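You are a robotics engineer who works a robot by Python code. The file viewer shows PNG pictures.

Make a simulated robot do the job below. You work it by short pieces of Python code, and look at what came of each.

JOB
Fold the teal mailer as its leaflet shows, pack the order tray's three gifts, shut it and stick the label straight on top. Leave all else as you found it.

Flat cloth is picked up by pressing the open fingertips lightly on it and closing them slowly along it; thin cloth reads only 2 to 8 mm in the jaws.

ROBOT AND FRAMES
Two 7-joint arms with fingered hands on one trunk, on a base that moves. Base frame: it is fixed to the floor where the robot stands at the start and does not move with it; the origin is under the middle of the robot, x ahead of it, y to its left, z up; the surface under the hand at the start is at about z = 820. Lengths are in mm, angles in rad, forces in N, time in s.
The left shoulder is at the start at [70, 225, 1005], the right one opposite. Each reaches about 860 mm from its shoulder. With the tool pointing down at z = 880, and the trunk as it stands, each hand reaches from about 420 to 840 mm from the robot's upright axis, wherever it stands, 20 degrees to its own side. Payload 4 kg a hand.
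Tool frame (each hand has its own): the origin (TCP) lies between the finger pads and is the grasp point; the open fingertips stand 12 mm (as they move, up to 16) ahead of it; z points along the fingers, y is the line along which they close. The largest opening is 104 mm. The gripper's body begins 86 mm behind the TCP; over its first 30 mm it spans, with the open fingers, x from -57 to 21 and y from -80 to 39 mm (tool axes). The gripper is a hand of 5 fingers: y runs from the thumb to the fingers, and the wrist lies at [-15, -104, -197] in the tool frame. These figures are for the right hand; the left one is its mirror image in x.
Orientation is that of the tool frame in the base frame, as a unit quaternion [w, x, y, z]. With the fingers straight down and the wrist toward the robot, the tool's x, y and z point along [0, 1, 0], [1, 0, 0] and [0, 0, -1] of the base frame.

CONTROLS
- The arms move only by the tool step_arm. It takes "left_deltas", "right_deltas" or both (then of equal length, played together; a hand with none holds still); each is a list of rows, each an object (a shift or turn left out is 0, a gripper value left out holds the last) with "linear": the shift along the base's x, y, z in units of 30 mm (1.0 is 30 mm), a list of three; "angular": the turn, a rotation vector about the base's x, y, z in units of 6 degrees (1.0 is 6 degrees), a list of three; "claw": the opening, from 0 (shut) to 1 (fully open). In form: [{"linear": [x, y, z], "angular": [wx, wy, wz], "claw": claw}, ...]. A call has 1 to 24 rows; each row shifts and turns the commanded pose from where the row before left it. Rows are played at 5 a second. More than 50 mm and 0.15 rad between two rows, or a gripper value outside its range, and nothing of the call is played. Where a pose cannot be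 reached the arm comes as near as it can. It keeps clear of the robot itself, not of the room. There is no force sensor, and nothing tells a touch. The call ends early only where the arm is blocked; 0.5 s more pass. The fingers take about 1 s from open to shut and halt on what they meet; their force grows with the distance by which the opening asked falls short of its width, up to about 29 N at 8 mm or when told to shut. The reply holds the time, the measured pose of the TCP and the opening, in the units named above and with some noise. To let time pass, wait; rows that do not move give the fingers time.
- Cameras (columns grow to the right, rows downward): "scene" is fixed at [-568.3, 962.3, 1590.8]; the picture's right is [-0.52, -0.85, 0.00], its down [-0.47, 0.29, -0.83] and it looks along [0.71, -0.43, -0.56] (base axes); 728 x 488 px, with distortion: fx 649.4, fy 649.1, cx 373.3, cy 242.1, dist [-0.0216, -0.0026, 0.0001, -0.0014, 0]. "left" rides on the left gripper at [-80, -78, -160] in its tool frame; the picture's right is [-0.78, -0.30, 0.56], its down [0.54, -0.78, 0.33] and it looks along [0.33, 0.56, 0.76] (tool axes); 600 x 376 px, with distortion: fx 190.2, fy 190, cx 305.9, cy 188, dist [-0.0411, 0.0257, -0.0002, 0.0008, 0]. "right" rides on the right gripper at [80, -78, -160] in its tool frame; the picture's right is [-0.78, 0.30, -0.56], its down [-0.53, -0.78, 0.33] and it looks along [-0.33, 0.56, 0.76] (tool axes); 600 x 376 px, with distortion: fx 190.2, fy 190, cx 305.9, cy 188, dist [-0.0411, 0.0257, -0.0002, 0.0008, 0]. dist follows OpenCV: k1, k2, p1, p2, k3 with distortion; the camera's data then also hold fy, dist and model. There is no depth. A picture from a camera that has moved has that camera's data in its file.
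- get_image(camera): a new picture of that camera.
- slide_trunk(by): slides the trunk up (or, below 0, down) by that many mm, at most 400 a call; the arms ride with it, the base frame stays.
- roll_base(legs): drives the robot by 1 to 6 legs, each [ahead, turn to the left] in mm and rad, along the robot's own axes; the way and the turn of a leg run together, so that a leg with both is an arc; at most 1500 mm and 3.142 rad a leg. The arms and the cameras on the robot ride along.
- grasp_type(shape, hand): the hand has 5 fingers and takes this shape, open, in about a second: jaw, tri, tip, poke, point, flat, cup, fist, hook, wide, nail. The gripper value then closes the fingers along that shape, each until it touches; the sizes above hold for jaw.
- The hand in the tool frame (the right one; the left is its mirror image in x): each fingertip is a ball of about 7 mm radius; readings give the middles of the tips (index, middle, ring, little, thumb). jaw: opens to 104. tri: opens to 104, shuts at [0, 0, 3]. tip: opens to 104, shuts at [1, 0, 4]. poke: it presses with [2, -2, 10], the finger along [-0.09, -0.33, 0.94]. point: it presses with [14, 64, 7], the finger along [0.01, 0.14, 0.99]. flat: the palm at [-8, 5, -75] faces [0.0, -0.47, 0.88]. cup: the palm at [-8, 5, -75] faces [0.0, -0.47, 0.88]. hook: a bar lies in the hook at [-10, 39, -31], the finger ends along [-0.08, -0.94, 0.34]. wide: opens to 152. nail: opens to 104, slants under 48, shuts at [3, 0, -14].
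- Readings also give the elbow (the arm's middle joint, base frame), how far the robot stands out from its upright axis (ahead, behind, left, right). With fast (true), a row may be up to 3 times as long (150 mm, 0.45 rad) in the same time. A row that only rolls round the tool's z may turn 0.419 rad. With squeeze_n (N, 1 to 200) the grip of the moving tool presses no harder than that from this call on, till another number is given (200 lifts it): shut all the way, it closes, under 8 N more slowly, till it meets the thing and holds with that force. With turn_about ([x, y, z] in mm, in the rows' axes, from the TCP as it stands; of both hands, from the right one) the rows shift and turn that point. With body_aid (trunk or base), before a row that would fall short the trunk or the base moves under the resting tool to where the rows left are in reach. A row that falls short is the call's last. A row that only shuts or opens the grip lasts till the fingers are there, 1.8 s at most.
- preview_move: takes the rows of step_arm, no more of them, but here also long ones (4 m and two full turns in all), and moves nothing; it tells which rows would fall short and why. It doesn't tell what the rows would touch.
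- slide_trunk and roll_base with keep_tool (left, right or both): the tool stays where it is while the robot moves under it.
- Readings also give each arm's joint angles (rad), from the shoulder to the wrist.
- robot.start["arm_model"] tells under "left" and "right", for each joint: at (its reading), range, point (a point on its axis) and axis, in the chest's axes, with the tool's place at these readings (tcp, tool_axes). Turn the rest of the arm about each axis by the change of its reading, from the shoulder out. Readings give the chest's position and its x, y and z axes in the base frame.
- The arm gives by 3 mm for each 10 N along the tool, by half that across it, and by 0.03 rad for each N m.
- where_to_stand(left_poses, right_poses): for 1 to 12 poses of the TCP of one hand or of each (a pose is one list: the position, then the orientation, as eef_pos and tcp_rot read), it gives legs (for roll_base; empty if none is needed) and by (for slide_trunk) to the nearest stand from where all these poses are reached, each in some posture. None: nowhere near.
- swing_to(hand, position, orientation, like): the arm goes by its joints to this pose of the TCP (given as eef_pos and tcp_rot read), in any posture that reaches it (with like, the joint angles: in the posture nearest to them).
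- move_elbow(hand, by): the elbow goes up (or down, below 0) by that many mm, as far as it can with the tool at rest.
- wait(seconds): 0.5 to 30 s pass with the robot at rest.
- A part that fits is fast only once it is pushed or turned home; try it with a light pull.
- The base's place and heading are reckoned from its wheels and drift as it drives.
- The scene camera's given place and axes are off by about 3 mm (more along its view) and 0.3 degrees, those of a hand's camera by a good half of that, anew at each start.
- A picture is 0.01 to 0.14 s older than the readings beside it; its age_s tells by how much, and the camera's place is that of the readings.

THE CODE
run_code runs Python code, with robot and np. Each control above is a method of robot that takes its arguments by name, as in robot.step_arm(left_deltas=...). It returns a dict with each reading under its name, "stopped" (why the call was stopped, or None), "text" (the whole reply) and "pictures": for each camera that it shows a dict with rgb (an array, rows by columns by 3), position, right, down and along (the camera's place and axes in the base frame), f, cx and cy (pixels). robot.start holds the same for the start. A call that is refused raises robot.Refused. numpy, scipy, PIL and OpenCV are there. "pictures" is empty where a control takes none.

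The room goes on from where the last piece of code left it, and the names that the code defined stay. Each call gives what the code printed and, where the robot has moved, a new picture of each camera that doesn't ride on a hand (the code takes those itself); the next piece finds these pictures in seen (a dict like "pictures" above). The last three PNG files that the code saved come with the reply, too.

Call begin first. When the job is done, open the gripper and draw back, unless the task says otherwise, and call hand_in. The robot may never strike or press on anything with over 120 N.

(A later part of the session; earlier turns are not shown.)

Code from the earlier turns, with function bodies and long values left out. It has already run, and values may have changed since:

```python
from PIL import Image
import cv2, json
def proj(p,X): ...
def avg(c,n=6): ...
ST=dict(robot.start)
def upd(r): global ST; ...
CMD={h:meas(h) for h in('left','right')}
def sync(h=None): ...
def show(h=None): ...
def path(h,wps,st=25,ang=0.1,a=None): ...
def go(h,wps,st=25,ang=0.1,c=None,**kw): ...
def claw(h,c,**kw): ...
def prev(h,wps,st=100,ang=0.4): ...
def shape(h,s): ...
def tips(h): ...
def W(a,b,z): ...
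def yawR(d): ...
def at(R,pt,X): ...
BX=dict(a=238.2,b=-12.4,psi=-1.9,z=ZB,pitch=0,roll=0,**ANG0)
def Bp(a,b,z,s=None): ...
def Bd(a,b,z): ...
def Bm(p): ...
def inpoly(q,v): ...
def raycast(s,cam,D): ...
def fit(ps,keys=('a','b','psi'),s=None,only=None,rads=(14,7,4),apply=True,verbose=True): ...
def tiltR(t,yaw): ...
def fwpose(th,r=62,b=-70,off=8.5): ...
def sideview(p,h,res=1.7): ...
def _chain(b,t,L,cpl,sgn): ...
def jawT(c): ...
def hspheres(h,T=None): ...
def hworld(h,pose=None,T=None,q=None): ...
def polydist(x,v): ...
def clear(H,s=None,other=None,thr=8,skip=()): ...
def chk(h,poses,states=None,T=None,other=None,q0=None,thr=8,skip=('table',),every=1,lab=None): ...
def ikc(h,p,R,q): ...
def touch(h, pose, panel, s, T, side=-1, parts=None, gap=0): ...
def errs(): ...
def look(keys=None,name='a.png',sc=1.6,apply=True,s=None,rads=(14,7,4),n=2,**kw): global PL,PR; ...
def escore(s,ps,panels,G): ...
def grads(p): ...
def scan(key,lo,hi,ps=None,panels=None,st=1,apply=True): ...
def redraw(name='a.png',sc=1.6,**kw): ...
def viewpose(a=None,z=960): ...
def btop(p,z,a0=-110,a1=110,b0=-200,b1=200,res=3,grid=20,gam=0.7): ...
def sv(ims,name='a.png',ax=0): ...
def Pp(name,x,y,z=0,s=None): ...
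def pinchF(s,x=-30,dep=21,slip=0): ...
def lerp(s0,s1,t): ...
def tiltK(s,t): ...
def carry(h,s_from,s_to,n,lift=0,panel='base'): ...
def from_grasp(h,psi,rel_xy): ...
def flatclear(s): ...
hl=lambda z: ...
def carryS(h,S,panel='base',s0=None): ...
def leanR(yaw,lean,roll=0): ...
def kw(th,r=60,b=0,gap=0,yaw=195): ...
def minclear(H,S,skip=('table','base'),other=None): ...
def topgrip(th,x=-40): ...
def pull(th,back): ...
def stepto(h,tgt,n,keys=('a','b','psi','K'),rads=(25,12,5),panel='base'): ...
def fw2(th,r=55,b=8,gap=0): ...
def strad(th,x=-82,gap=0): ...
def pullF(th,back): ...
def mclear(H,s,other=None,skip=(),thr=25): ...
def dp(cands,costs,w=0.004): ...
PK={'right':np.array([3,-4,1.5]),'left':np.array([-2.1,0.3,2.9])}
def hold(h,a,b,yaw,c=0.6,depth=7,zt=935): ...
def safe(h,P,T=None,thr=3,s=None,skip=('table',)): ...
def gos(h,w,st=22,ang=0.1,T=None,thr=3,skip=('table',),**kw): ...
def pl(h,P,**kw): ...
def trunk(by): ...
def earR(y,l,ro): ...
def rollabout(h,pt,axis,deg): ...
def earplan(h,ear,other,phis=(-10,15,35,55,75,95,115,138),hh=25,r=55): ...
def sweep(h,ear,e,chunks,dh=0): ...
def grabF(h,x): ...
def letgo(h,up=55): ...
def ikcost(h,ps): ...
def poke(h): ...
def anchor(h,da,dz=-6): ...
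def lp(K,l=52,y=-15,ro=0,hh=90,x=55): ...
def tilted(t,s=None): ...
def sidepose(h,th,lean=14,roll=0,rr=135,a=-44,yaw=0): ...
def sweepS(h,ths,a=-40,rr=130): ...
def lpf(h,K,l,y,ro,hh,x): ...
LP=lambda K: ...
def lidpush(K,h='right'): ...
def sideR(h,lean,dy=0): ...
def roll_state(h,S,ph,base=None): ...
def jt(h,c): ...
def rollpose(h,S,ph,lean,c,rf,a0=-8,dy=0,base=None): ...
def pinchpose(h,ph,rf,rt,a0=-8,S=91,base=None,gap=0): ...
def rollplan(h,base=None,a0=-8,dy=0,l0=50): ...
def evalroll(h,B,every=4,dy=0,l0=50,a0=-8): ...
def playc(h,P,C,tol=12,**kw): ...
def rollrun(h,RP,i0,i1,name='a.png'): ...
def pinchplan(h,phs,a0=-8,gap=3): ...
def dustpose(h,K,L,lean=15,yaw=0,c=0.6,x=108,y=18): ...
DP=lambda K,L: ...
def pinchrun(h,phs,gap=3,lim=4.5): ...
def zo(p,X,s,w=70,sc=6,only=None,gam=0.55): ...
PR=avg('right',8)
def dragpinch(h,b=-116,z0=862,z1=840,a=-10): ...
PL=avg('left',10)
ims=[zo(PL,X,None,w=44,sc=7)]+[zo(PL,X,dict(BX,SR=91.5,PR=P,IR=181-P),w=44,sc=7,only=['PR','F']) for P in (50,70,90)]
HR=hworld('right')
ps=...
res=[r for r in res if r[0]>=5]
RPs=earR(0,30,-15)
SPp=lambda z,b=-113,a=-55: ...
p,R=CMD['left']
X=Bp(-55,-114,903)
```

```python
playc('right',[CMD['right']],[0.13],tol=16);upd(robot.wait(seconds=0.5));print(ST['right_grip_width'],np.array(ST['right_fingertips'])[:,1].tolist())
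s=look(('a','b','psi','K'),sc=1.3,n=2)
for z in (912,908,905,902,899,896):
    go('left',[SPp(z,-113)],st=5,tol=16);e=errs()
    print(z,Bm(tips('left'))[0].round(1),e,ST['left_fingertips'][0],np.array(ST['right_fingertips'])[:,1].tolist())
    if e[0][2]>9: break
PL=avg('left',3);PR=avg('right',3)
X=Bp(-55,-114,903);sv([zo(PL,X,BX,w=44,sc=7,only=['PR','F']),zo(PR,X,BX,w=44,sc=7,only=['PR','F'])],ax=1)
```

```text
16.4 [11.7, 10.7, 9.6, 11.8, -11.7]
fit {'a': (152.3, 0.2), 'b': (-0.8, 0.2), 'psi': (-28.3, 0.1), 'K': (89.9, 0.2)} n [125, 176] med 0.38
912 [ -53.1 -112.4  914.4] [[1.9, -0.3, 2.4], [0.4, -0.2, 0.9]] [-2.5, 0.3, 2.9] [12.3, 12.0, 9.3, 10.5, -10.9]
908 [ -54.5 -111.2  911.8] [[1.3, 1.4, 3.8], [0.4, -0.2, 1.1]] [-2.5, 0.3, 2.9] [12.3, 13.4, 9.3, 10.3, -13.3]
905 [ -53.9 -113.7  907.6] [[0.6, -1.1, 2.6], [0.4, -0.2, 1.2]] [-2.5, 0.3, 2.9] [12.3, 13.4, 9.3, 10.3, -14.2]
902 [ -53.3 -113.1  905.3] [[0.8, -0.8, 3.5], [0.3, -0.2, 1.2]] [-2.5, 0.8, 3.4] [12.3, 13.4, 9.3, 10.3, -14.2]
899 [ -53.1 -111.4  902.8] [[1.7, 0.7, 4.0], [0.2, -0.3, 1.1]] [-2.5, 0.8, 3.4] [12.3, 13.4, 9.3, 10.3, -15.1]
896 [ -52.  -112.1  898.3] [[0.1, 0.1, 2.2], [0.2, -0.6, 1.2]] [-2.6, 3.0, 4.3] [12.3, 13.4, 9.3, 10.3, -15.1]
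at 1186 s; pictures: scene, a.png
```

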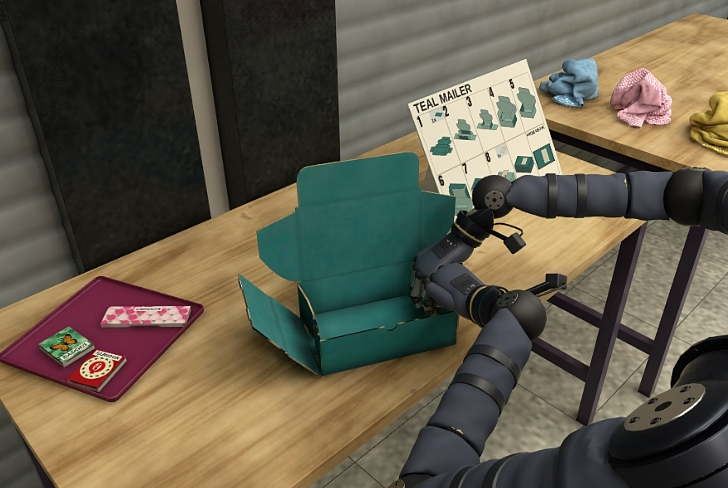

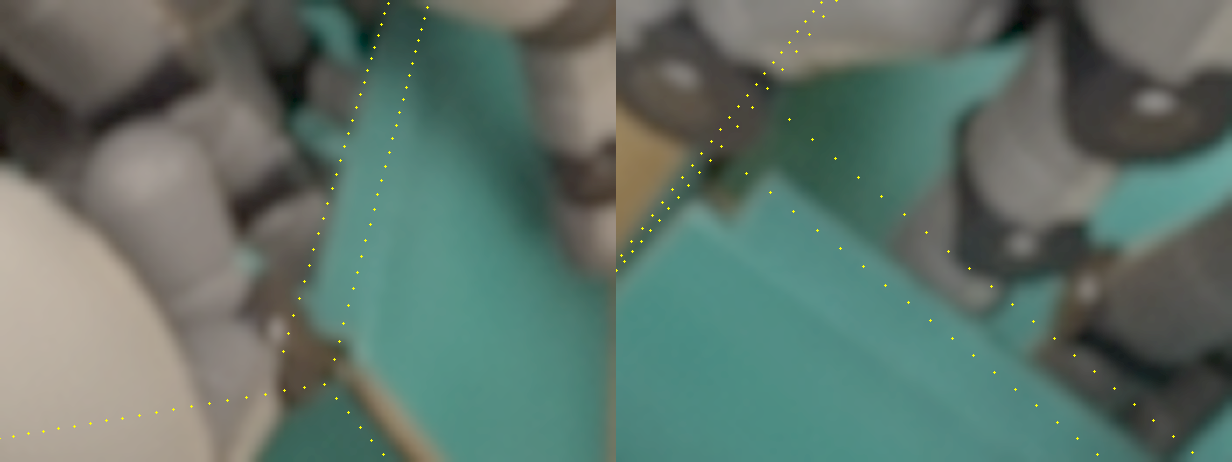

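```python
go('left',[SPp(916,-112)],st=8,tol=9)
playc('right',[CMD['right']]*2,[0.0,0.0],tol=16,squeeze_n=10);upd(robot.wait(seconds=1));print(ST['right_grip_width'],np.array(ST['right_fingertips'])[:,1].tolist())
s=look(('a','b','psi','K'),sc=1.3,n=6);print(Bm(tips('left'))[0],Bm(tips('right')).round(1),errs())
def zgrid(p,X,w=44,sc=7,pts=None,gam=0.55):
    u,v=proj(p,X)[0];u=int(np.clip(u,w,p['rgb'].shape[1]-w));h=w*3//4;v=int(np.clip(v,h,p['rgb'].shape[0]-h))
    im=cv2.resize(p['rgb'][v-h:v+h,u-w:u+w],None,fx=sc,fy=sc,interpolation=cv2.INTER_CUBIC);im=(255*(im/255.)**gam).astype('u1')
    for x in range((u-w)//10*10+10,u+w,10): cv2.line(im,(int((x-u+w+.5)*sc),0),(int((x-u+w+.5)*sc),8),(255,255,255),1);cv2.putText(im,str(x),(int((x-u+w+.5)*sc)-12,20),0,0.4,(255,255,0),1)
    for y in range((v-h)//10*10+10,v+h,10): cv2.line(im,(0,int((y-v+h+.5)*sc)),(8,int((y-v+h+.5)*sc)),(255,255,255),1);cv2.putText(im,str(y),(10,int((y-v+h+.5)*sc)+4),0,0.4,(255,255,0),1)
    if pts is not None:
        for x,y in (proj(p,pts)-[u-w,v-h]+.5)*sc: cv2.circle(im,(int(x),int(y)),2,(255,0,0),-1)
    print('origin',u-w-0.5,v-h-0.5,'scale',sc)
    return im
X=Bp(-58,-114,903);pts=[tips('left')[0]]+[Bp(a,-112,903.5) for a in range(-72,-30,6)]
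sv([zgrid(PL,X,pts=pts),zgrid(PR,X,pts=pts)],ax=1)
```

```text
9.4 [9.7, 10.3, 8.5, 9.0, -9.7]
fit {'a': (149.0, 0.2), 'b': (1.7, 0.2), 'psi': (-26.9, 0.1), 'K': (89.2, 0.1)} n [125, 170] med 0.4
[ -52.  -110.1  918. ] [[ -15.5 -108.4  847. ]
 [   1.6 -106.5  848. ]
 [  18.1 -107.   850.5]
 [  33.9 -105.   864. ]
 [  -8.9 -127.3  849.1]] [[0.5, -1.0, 1.5], [0.4, -0.2, 1.0]]
origin 277.5 199.5 scale 7
origin 242.5 137.5 scale 7
at 1189 s; pictures: scene, a.png
```

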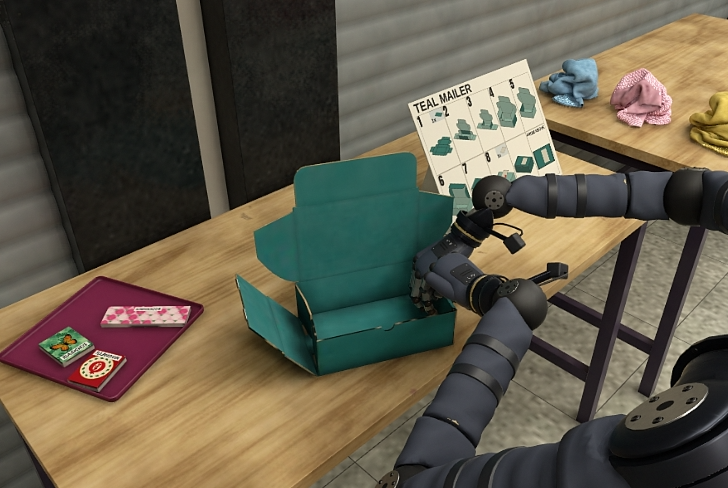

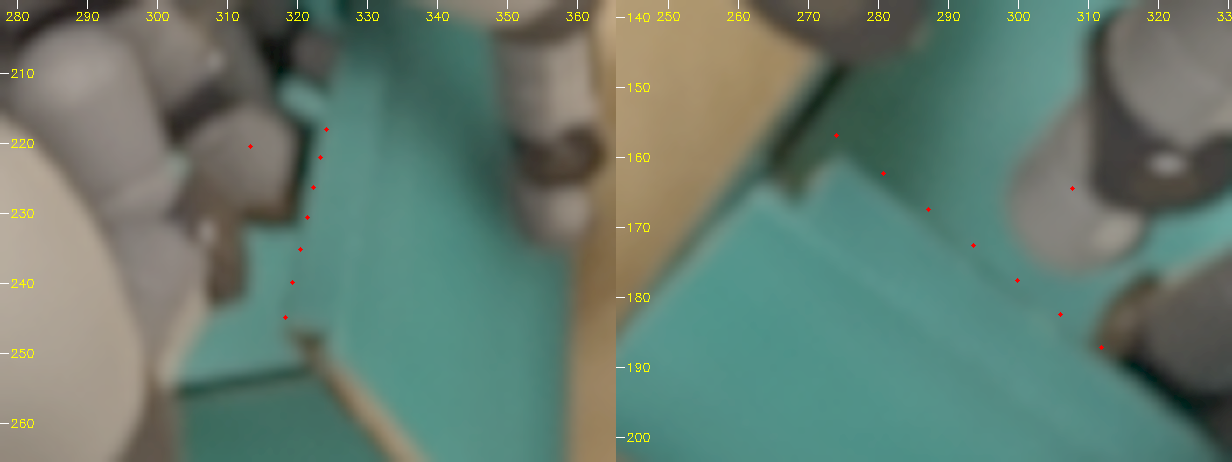

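```python
bb=-115.5
go('left',[SPp(913,bb)],st=5,tol=9);upd(robot.wait(seconds=0.5));t=Bm(tips('left'))[0];print(t.round(1));bb+=(-115.5-t[1])*0.7
for z in (909,906,903,900,897,894):
    go('left',[SPp(z,bb)],st=5,tol=16);e=errs()
    print(z,Bm(tips('left'))[0].round(1),e,ST['left_fingertips'][0],np.array(ST['right_fingertips'])[:,1].tolist())
    if e[0][2]>10 or Bm(tips('left'))[0][2]<902: break
PL=avg('left',3);PR=avg('right',3)
pts=[tips('left')[0]]+[Bp(a,-112,903.5) for a in range(-72,-30,6)]
sv([zgrid(PL,X,pts=pts),zgrid(PR,X,pts=pts)],ax=1)
```

```text
[ -52.7 -113.6  916.2]
909 [ -52.6 -115.9  911.7] [[1.1, -1.8, 2.2], [0.4, -0.3, 0.9]] [-0.8, 1.6, 2.8] [9.7, 10.3, 8.5, 9.0, -9.7]
906 [ -53.4 -115.1  908.6] [[0.8, -0.7, 2.1], [0.4, -0.4, 0.5]] [-0.8, 1.6, 2.8] [9.7, 10.3, 8.5, 9.0, -9.7]
903 [ -53.  -117.5  907.6] [[1.7, -1.6, 5.2], [0.2, -0.3, 0.5]] [-2.3, -0.2, 3.3] [9.7, 10.3, 8.5, 9.0, -9.7]
900 [ -54.2 -117.5  906.6] [[-0.3, -1.3, 6.5], [0.1, -0.3, 0.6]] [-2.0, 0.9, 3.0] [9.7, 10.3, 7.4, 9.0, -9.7]
897 [ -52.2 -115.9  908.2] [[0.1, -0.9, 10.9], [-0.0, 0.0, -0.4]] [-1.5, 2.8, 3.8] [9.3, 10.3, 7.4, 7.5, -10.1]
origin 267.5 193.5 scale 7
origin 245.5 140.5 scale 7
at 1193 s; pictures: scene, a.png
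```

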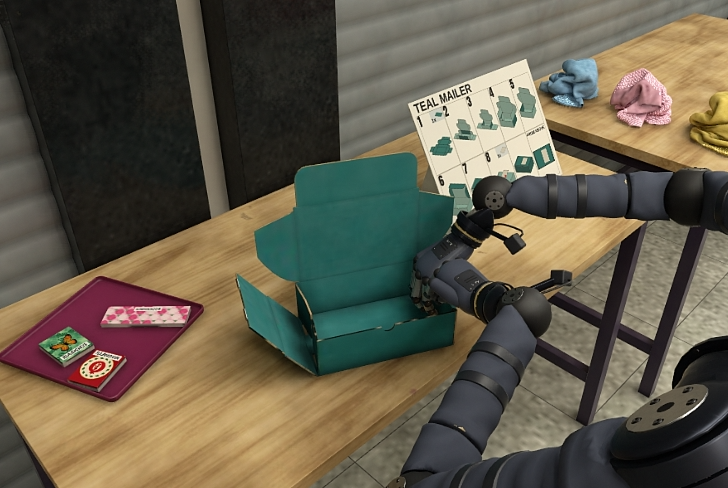

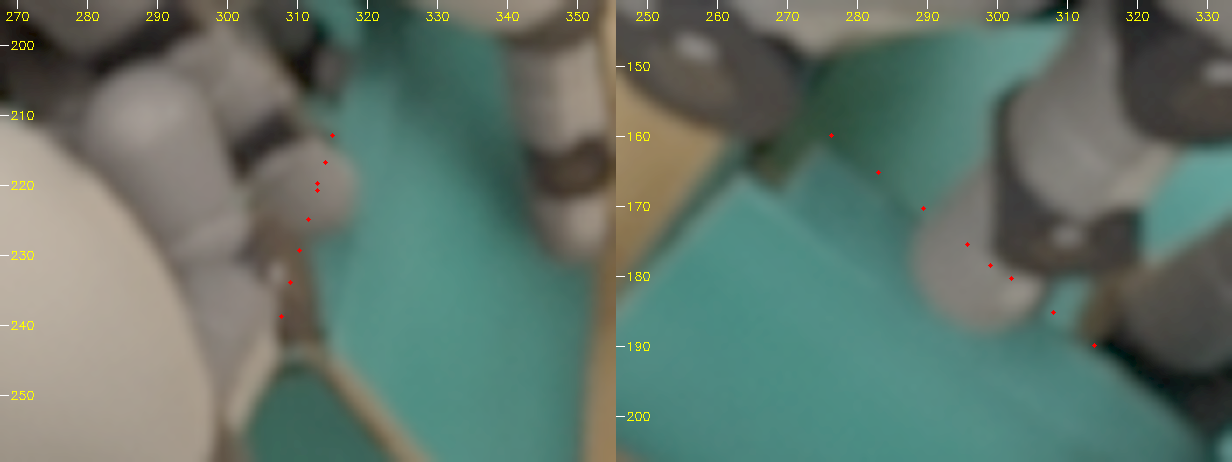

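```python
def rep(lab): print(lab,Bm(tips('left'))[0].round(1),errs(),ST['right_grip_width'],np.array(ST['right_fingertips'])[:,1].tolist())
go('left',[SPp(894,bb+1)],st=5,tol=18);rep('press')
for c,sq in ((0.0,29),(0.1,29),(0.14,29),(0.0,29),(0.12,29),(0.25,29)):
    playc('right',[CMD['right']],[c],tol=16,squeeze_n=sq);upd(robot.wait(seconds=0.5));rep(c)
PL=avg('left',3);PR=avg('right',3);PS=avg('scene',4)
pts=[tips('left')[0]]+[Bp(a,-112,903.5) for a in range(-72,-30,6)]
sv([zgrid(PL,X,pts=pts),zgrid(PR,X,pts=pts)],ax=1)
```

```text
press [ -53.5 -116.   907.7] [[-0.7, -1.6, 12.8], [-0.1, -0.1, -0.6]] 8.3 [9.3, 10.3, 7.4, 7.5, -10.1]
0.0 [ -53.5 -116.   907.6] [[-0.4, -1.1, 12.9], [-0.3, -0.1, -0.3]] 4.0 [9.4, 9.1, 7.6, 6.9, -8.6]
0.1 [ -55.4 -116.3  904.3] [[0.3, -0.9, 11.0], [0.1, -0.9, -0.1]] 10.0 [12.3, 11.2, 11.0, 10.2, -13.1]
0.14 [ -52.8 -115.6  906.6] [[-0.3, -1.6, 11.4], [-0.0, -0.9, 0.1]] 13.0 [14.3, 13.9, 14.5, 16.8, -15.4]
0.0 [ -53.1 -115.8  905. ] [[-0.6, -0.8, 10.8], [1.0, 1.0, 0.6]] 0.7 [8.5, 8.0, 6.1, 5.1, -10.3]
0.12 [ -53.2 -115.9  905. ] [[-0.7, -0.7, 10.8], [1.9, 0.8, 0.9]] 12.1 [13.4, 13.0, 14.2, 16.0, -15.8]
0.25 [ -53.3 -115.9  904.9] [[-0.8, -0.7, 10.7], [1.9, 0.9, 0.9]] 24.0 [19.2, 19.9, 21.4, 22.0, -19.9]
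origin 266.5 189.5 scale 7
origin 245.5 139.5 scale 7
at 1204 s; pictures: scene, a.png
```

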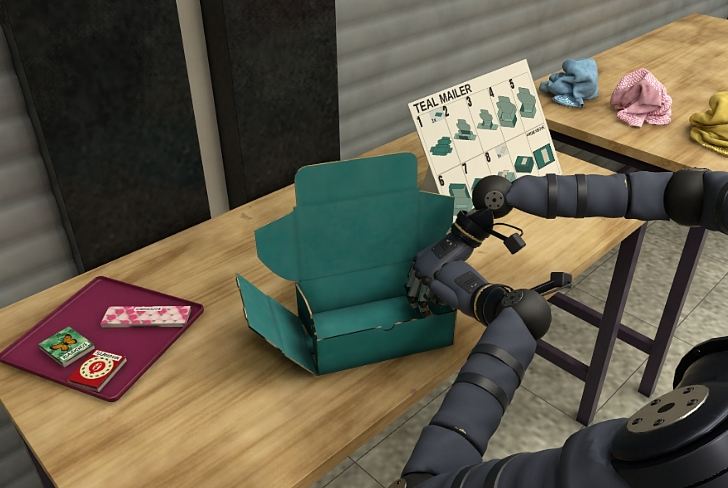

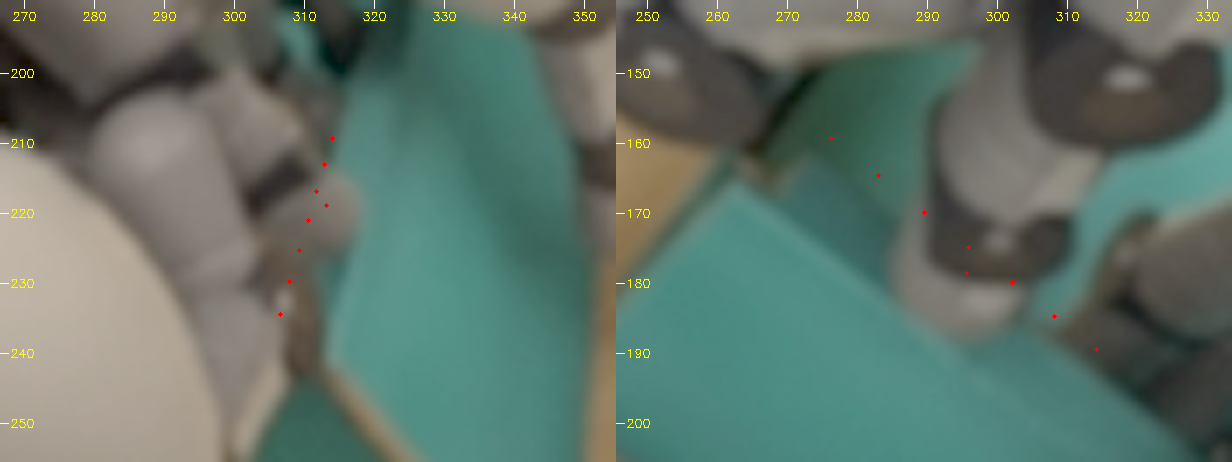

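```python
go('left',[SPp(905,bb+1),SPp(925,bb+1)],st=6,tol=14);rep('up')
playc('right',[CMD['right']],[0.42],tol=16,squeeze_n=200);upd(robot.wait(seconds=1))
ps=(Bp(0,20,900),leanR(-25,20))
gos('left',[SPp(950,-70,-75),(Bp(-30,0,950),ps[1]),ps],T='poke')
s=look(('a','b','psi','K'),s=dict(BX,SR=90,PR=90,IR=90),sc=1.3,name='b.png');PL=avg('left',8)
X=Bp(0,-114,855);sv([zo(PL,X,None,w=74,sc=6),zo(PL,X,BX,w=74,sc=6,only=['IR','base','PR'])])
```

```text
up [ -52.6 -115.4  929.1] [[1.3, -0.9, 4.0], [2.5, -1.2, -1.7]] 24.0 [19.2, 19.9, 21.4, 22.0, -19.9]
fit {'a': (150.6, 0.1), 'b': (2.0, 0.2), 'psi': (-27.1, 0.1), 'K': (89.3, 0.1)} n [154, 226] med 0.64
at 1211 s; pictures: scene, b.png, a.png
```

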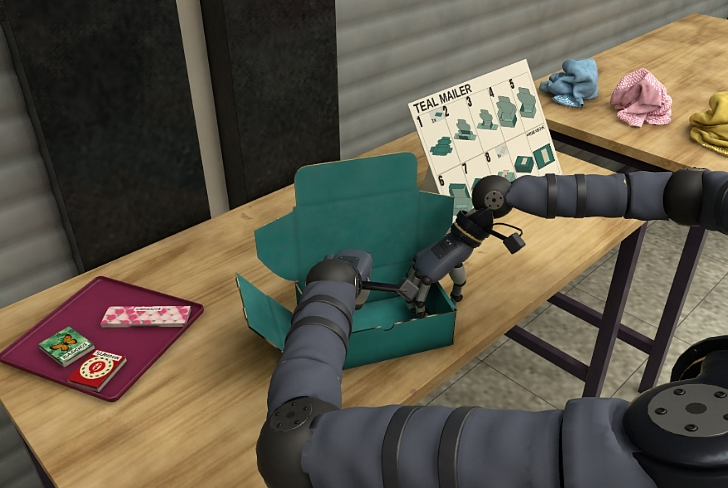

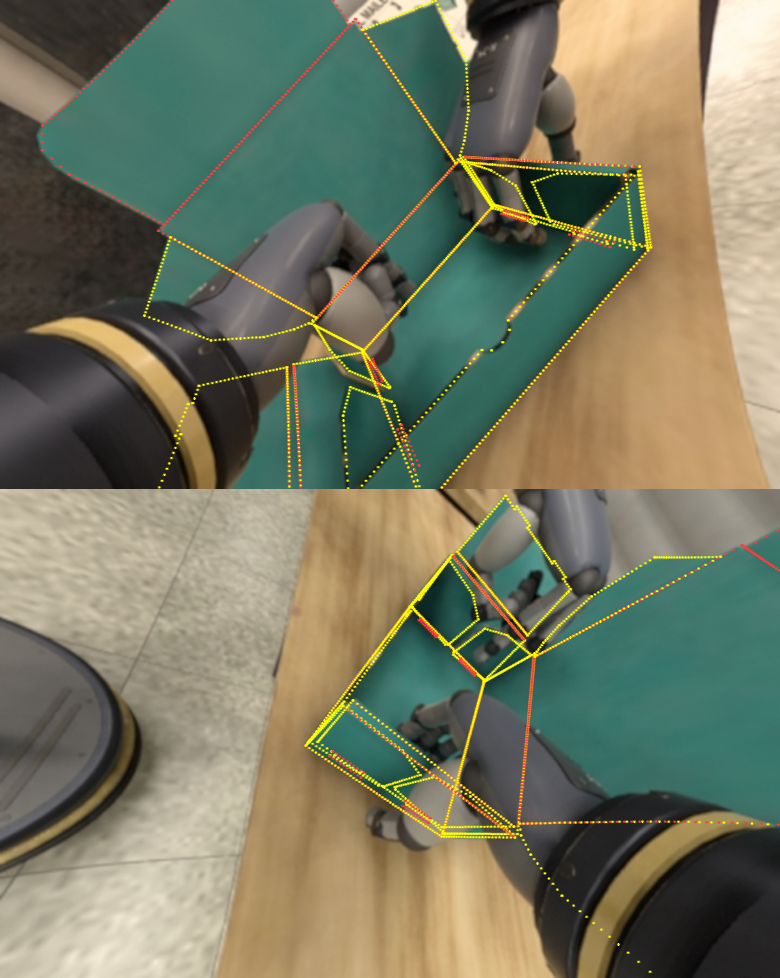

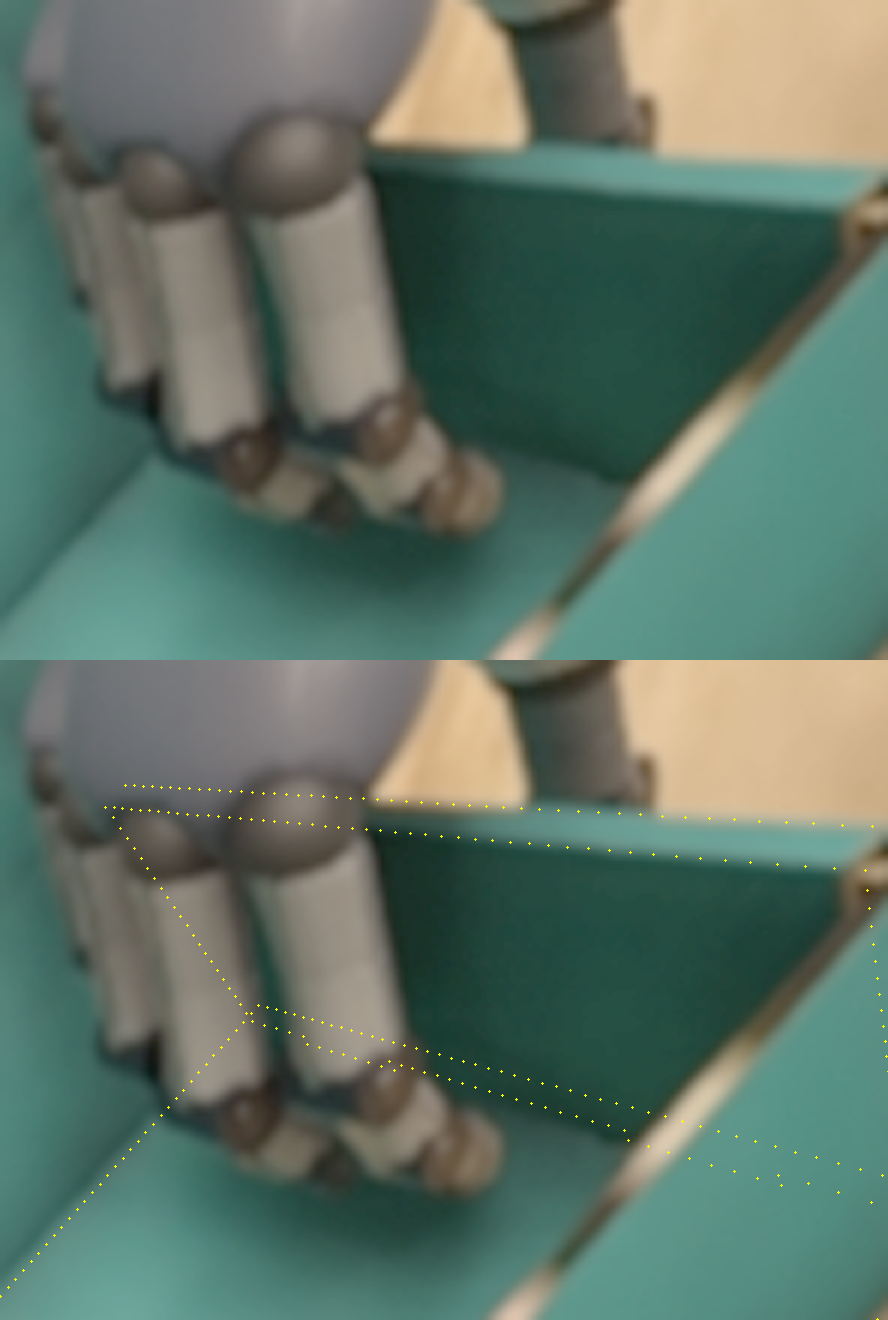

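```python
p,R=CMD['left']
gos('left',[p+Bd(-30,0,90),(W(-20,230,1040),yawR(-20))],T='poke')
p,R=CMD['right']
go('right',[p+[0,0,85]],st=15,tol=9)
gos('right',[(W(40,-170,980),yawR(15))],T=jawT(.45))
shape('left','jaw');claw('left',0.72);sync()
look(('a','b','psi','K','LID','F'),sc=1.4);scan('SL',40,70,panels=['SL','IL']);scan('KL',85,110);scan('FL',85,110);redraw(sc=1.4);print(BX)
```

```text
left jaw [[-5.1, 54.8, 3.3], [10.9, 52.7, 5.2], [27.7, 50.1, 2.0], [44.9, 46.3, -13.9], [0.2, -55.8, 2.8]] 96.7
fit {'a': (150.2, 0.1), 'b': (2.4, 0.2), 'psi': (-26.9, 0.1), 'K': (87.8, 0.5), 'LID': (1.6, 0.8), 'F': (85.0, 0.3)} n [307, 259] med 0.37
scan SL [(53.0, 4.64), (43.0, 2.5), (65.0, 1.88)]
scan KL [(102.0, 2.96), (85.0, 0.91)]
scan FL [(95.0, 1.53), (102.0, 1.14), (85.0, 0.93)]
{'a': 150.24678345260745, 'b': 2.42742099825759, 'psi': -26.858250575129254, 'z': 821.5, 'pitch': 0, 'roll': 0, 'F': 84.97202713990039, 'K': 87.84806764534454, 'FL': 95.0, 'FR': 92.0, 'KL': 102.0, 'KR': 97.0, 'SL': 53.0, 'SR': 90, 'PL': 0, 'PR': 90, 'IL': 0, 'IR': 90, 'LID': 1.648223136727957, 'DL': 0, 'DR': 0, 'T': 0}
at 1222 s; pictures: scene, a.png
```

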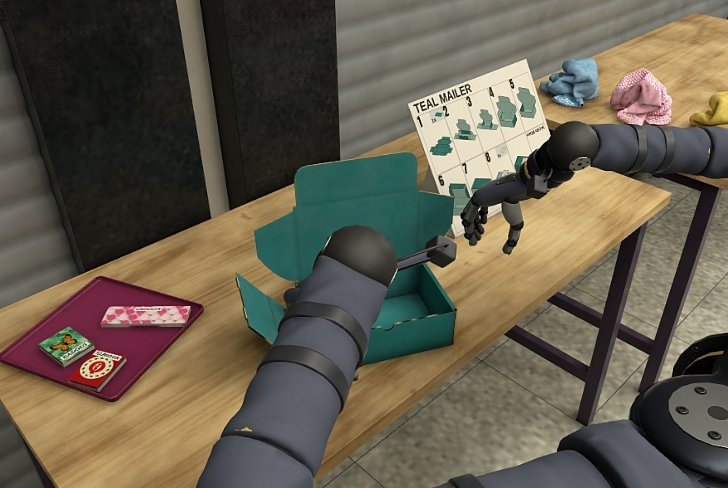

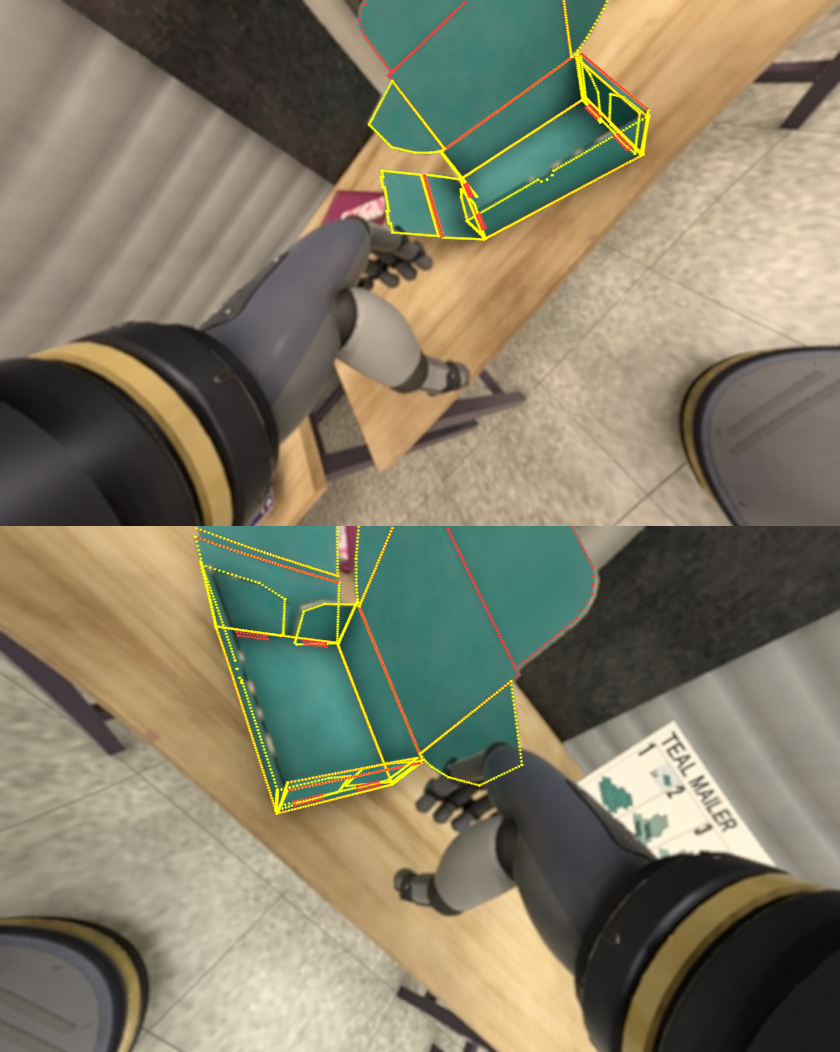

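```python
scan('F',80,100,panels=['F','FL']);BX['LID']=0;BX['K']=89
gos('left',[(W(0,330,1040),yawR(-25))],T=jawT(.72))
claw('right',0.35)
grabF('right',-25)
claw('right',0,squeeze_n=29,tol=9)
for psi,b in ((-12,15),(5,30),(24,45)):
    stepto('right',dict(BX,psi=psi,a=152,b=b),6)
scan('F',80,100,panels=['F','FL']);scan('SL',40,70,panels=['SL','IL']);redraw(sc=1.4);print(BX)
```

```text
scan F [(87.0, 8.52), (91.0, 8.48)]
[[-73.6, -19.4, 871.3], [-85.3, -24.1, 872.6]] [[2.5, 1.5, -0.3], [1.2, -0.2, 1.2]]
fit {'a': (144.3, 0.2), 'b': (-10.6, 0.3), 'psi': (-37.6, 0.1), 'K': (90.8, 1.8)} n [197, 156] med 0.54
fit {'a': (152.1, 0.1), 'b': (9.2, 0.3), 'psi': (-16.4, 0.1), 'K': (87.7, 0.2)} n [223, 199] med 0.58
  clear (144, 194) hand yaw -1.3
fit {'a': (151.7, 0.1), 'b': (30.6, 0.3), 'psi': (5.6, 0.1), 'K': (87.3, 0.2)} n [241, 184] med 0.43
  clear (169, 233) hand yaw 20.1
fit {'a': (151.2, 0.2), 'b': (44.0, 0.2), 'psi': (24.6, 0.1), 'K': (87.2, 0.1)} n [296, 182] med 0.38
  clear (204, 242) hand yaw 38.5
scan F [(90.0, 10.13)]
scan SL [(53.0, 6.39), (59.0, 5.56), (40.0, 2.23)]
{'a': 151.23918586509004, 'b': 43.95769679058456, 'psi': 24.639514343141077, 'z': 821.5, 'pitch': 0, 'roll': 0, 'F': 90.0, 'K': 87.2142448437877, 'FL': 95.0, 'FR': 92.0, 'KL': 102.0, 'KR': 97.0, 'SL': 53.0, 'SR': 90, 'PL': 0, 'PR': 90, 'IL': 0, 'IR': 90, 'LID': 0, 'DL': 0, 'DR': 0, 'T': 0}
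at 1238 s; pictures: scene, a.png
```

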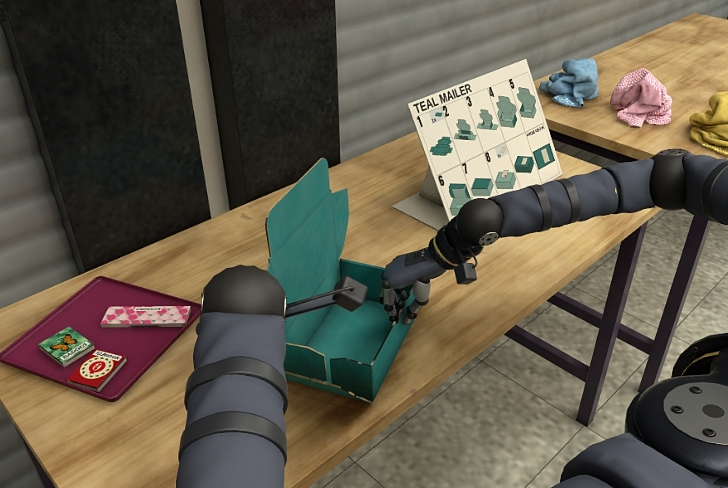

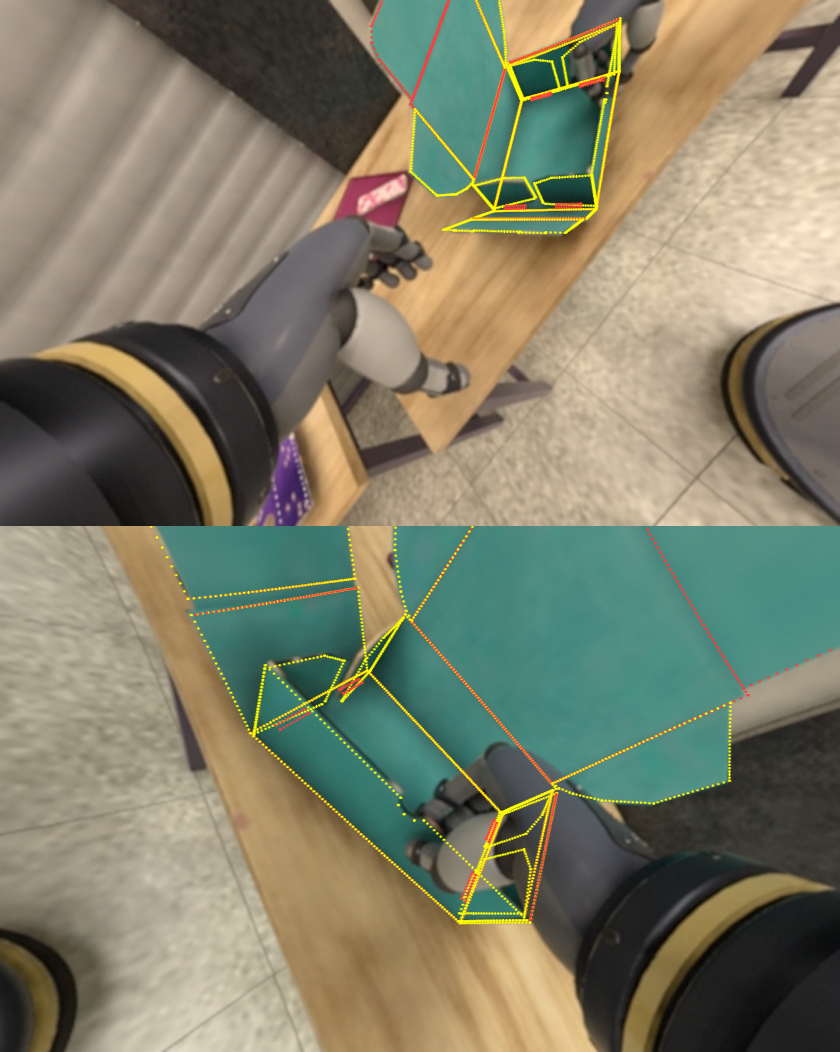

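```python
anchor('right',-2,dz=-8)
R=sideR('left',5)
P1=(Bp(10,119,875),R)
gos('left',[(Bp(-10,170,1010),R),(Bp(10,125,950),R)],c=0.3,T=jawT(.5))
upd(robot.wait(seconds=0.5));assert ST['left_grip_width']<36
gos('left',[P1],T=jawT(.3),thr=0.5,st=12)
playc('left',[(Bp(10,b,875),R) for b in (121,124,126)],[0.22,0.15,0.09]);upd(robot.wait(seconds=0.7));print(Bm(tips('left')).round(1),errs())
playc('left',[(Bp(10,b,875),R) for b in (122,119,119)],[0.2,0.3,0.3])
go('left',[(Bp(10,125,950),R),(Bp(-10,190,1010),R)],st=18,tol=9)
claw('left',0.72)
look(('a','b','psi','K'),sc=1.4);scan('KL',80,110);scan('FL',80,110);scan('SL',40,70,panels=['SL','IL']);redraw(sc=1.4)
```

```text
[[2.3, 2.7, 0.0], [2.9, -1.2, 7.1]]
fit {'a': (150.3, 0.2), 'b': (45.3, 0.2), 'psi': (25.0, 0.1), 'K': (87.5, 0.1)} n [289, 181] med 0.4
scan F [(91.0, 9.75)]
UNSAFE 7 [(5, 0, {'Mt-KL': 0, 'It-KL': 0}), (6, 0, {'Tm-SL': -1, 'It-KL': 0, 'Tt-SL': 0})]
Traceback (most recent call last):
  File "code169", line 6, in <module>
    gos('left',[P1],T=jawT(.3),thr=0.5,st=12)
    ~~~^^^^^^^^^^^^^^^^^^^^^^^^^^^^^^^^^^^^^^
  File "code84", line 14, in gos
    safe(h,path(h,w,st,ang),T,thr,skip=skip);kw.setdefault('tol',9);return go(h,w,st=st,ang=ang,**kw)
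    ~~~~^^^^^^^^^^^^^^^^^^^^^^^^^^^^^^^^^^^^
  File "code84", line 12, in safe
    if bad: print('UNSAFE',len(P),bad[:6]);raise Stop()
                                           ^^^^^^^^^^^^
Stop
at 1243 s; pictures: scene, a.png
```

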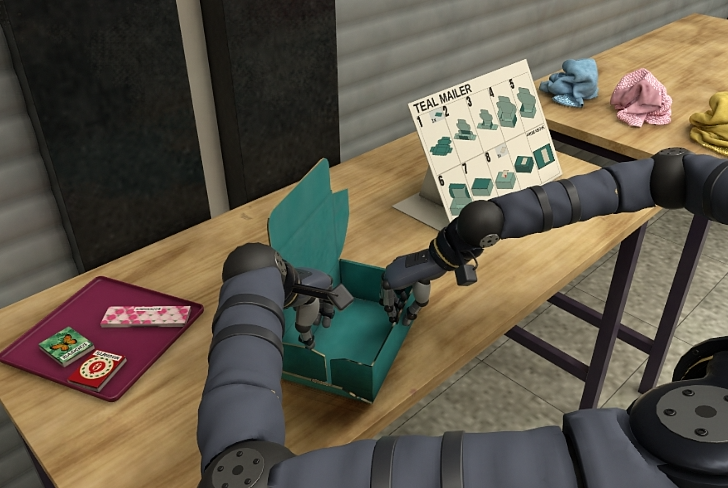

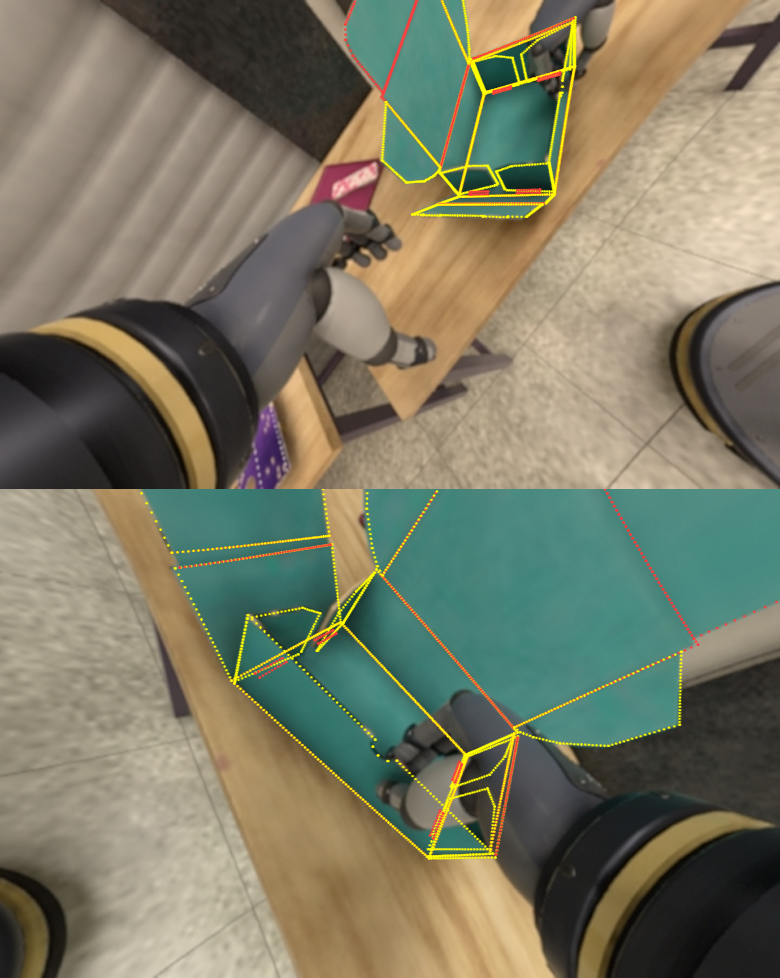

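```python
go('right',[CMD['right'][0]+Bd(-3,0,0)],st=2,tol=14)
gos('left',[(Bp(10,113,930),R),(Bp(10,113,877),R)],T=jawT(.3),thr=0.5,st=12)
playc('left',[(Bp(10,b,877),R) for b in (117,121,125)],[0.22,0.15,0.09]);upd(robot.wait(seconds=0.7));print(Bm(tips('left')).round(1),errs())
playc('left',[(Bp(10,b,877),R) for b in (120,114,113)],[0.2,0.3,0.3])
go('left',[(Bp(10,113,930),R),(Bp(10,125,960),R),(Bp(-10,190,1010),R)],st=18,tol=9)
claw('left',0.72)
look(('a','b','psi','K'),sc=1.4);scan('KL',80,110);scan('FL',80,110);scan('SL',40,70,panels=['SL','IL']);scan('F',80,100,panels=['F','FL']);redraw(sc=1.4)
RP=rollplan('left');P0=RP[0][0]
w=[(P0[0]+Bd(0,50,90),P0[1]),(P0[0]+Bd(0,25,10),P0[1]),P0]
safe('left',path('left',w,20),T=jawT(.72),thr=2)
print(prev('left',w+[RP[i][0] for i in range(4,len(RP),3)])['text'])
evalroll('left',dict(BX),every=6)
```

```text
[[  5.6 120.  874.1]
 [ 22.  115.  873.6]
 [ 39.3 115.4 877.1]
 [ 54.2 115.  890. ]
 [  9.7 134.2 875.2]] [[0.1, 2.2, -0.6], [0.4, 1.0, 6.9]]
fit {'a': (147.5, 0.2), 'b': (45.7, 0.3), 'psi': (25.3, 0.1), 'K': (86.2, 0.2)} n [286, 164] med 0.6
scan KL [(86.0, 3.42), (110.0, 0.7)]
scan FL [(98.0, 3.25), (83.0, 1.11)]
scan SL [(62.0, 4.45), (52.0, 3.51), (70.0, 2.25)]
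scan F [(89.0, 8.85)]
every row is in reach
left fingertips at the last pose, as now bent (base frame): [[110.0, 588.0, 846.0], [124.0, 598.0, 847.0], [136.0, 608.0, 850.0], [148.0, 618.0, 864.0], [59.0, 662.0, 850.0]]
every row is in reach
left fingertips at the last pose, as now bent (base frame): [[110.0, 588.0, 846.0], [124.0, 598.0, 847.0], [136.0, 608.0, 850.0], [148.0, 618.0, 864.0], [59.0, 662.0, 850.0]]
 holder [ 1.25  0.48 -1.57  1.52  0.97 -0.77  0.51] 0.0
  (44, 0) 0.72 [ 0.26  0.95 -0.49  1.35  2.69 -1.01 -1.86] 0.0 1019 {'Tt-table': 14}
  (75, 10) 0.72 [ 0.27  0.52 -0.01  1.51  1.89 -1.14 -1.29] 0.0 937 {}
  (91, 29) 0.72 [ 0.37  0.45 -0.11  1.5   1.72 -1.09 -1.19] 0.0 936 {}
  (91, 60) 0.72 [ 0.43  0.46 -0.23  1.48  1.63 -1.04 -1.11] 0.0 945 {}
  (91, 93) 0.58 [ 0.57  0.52 -0.44  1.48  1.45 -1.03 -0.88] 0.0 972 {}
  (91, 129) 0.44 [ 0.77  0.56 -0.74  1.44  1.3  -1.1  -0.63] 0.0 1013 {}
  (91, 165) 0.21 [ 0.88  0.59 -0.93  1.4   1.31 -1.1  -0.55] 0.0 1037 {}
  (91, 177) 0.11 [ 0.91  0.6  -0.98  1.4   1.31 -1.11 -0.54] 0.0 1044 {'It-FL': -2}
at 1252 s; pictures: scene, a.png
```

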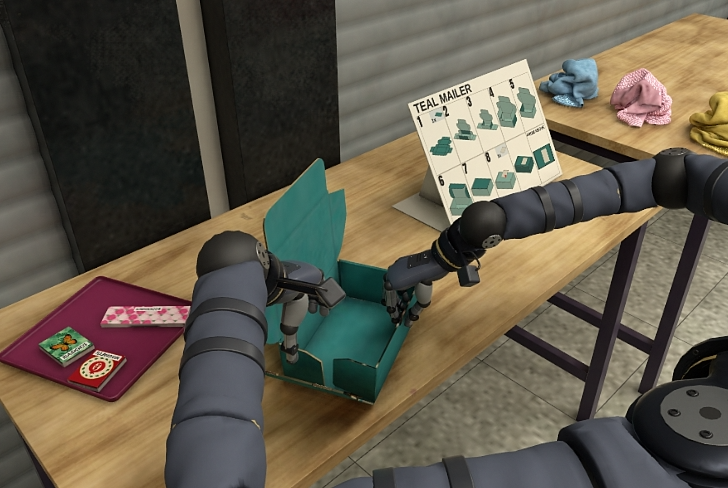

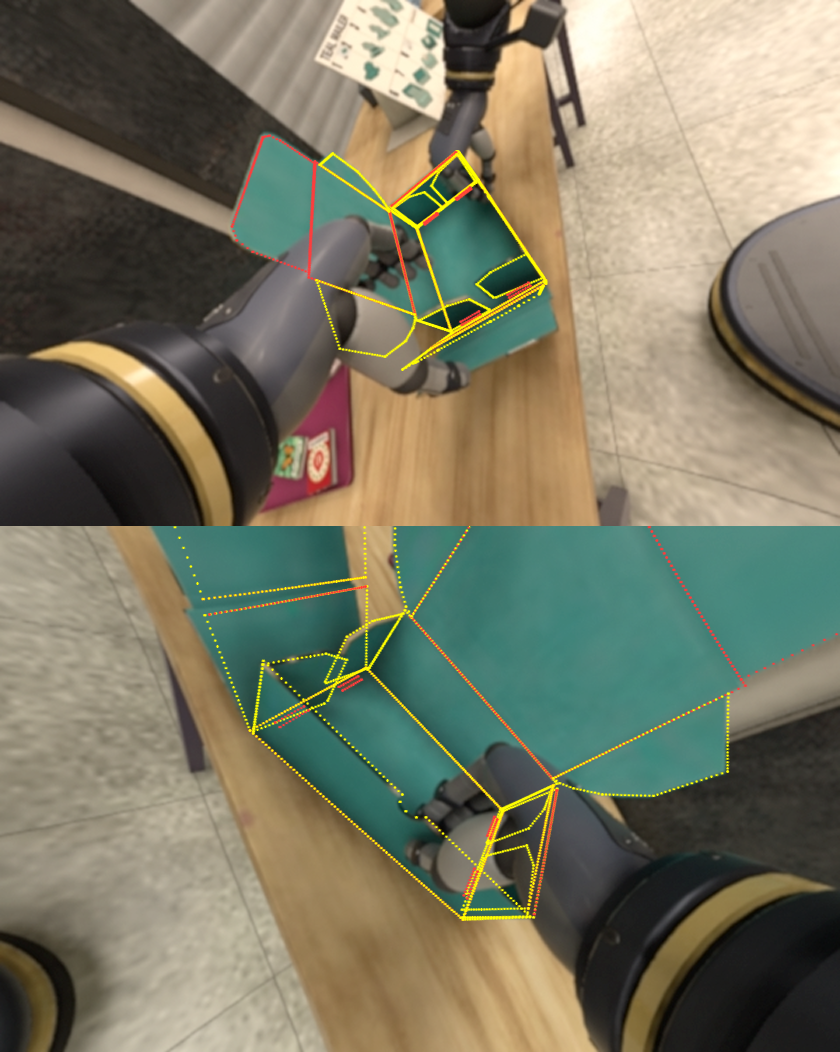

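```python
s=fit([PL,PR],keys=('SL',),s=dict(BX,SL=50),apply=True)
assert BX['SL']>46
w=[(Bp(-10,300,1010),sideR('left',25)),(P0[0]+Bd(0,50,60),P0[1]),(P0[0]+Bd(0,25,10),P0[1]),P0]
gos('left',w,st=20,T=jawT(.72),thr=0.5);show('left')
s=rollrun('left',RP,1,11,'b.png')
if abs(s['psi']-BX['psi'])<4 and s['SL']>86: s=rollrun('left',RP,11,22)
```

```text
fit {'SL': (52.2, 0.2)} n [284, 171] med 0.56
left pos [ -9.6 752.4 878.2] err [ 0.9  3.8 -1.1] rerr [-0.1  0.1 -0. ] grip 75.7 elbow [-426.0, 863.9, 995.2] q [0.199, 0.85, -0.305, 1.326, 2.505, -1.075, -1.758]
(91, 18) [[-0.0, 3.2, 0.4], [0.7, 0.9, 6.8]] 75.6 [0.463, 0.764, -0.524, 1.501, 2.232, -0.78, -1.403]
fit {'a': (147.9, 0.2), 'b': (45.8, 0.3), 'psi': (25.2, 0.1), 'K': (86.1, 0.1), 'SL': (91.2, 0.5), 'PL': (16.0, 5.9), 'IL': (1.0, 6.0)} n [198, 182] med 0.92
(91, 75) [[-0.9, 2.6, -0.6], [0.7, 0.9, 6.9]] 61.1 [0.653, 0.749, -0.778, 1.47, 2.014, -0.689, -1.169]
fit {'a': (147.9, 0.2), 'b': (46.9, 0.2), 'psi': (25.1, 0.1), 'K': (86.4, 0.2), 'SL': (91.3, 0.2), 'PL': (32.8, 1.7), 'IL': (35.3, 50.0)} n [254, 240] med 0.87
at 1261 s; pictures: scene, b.png, a.png
```

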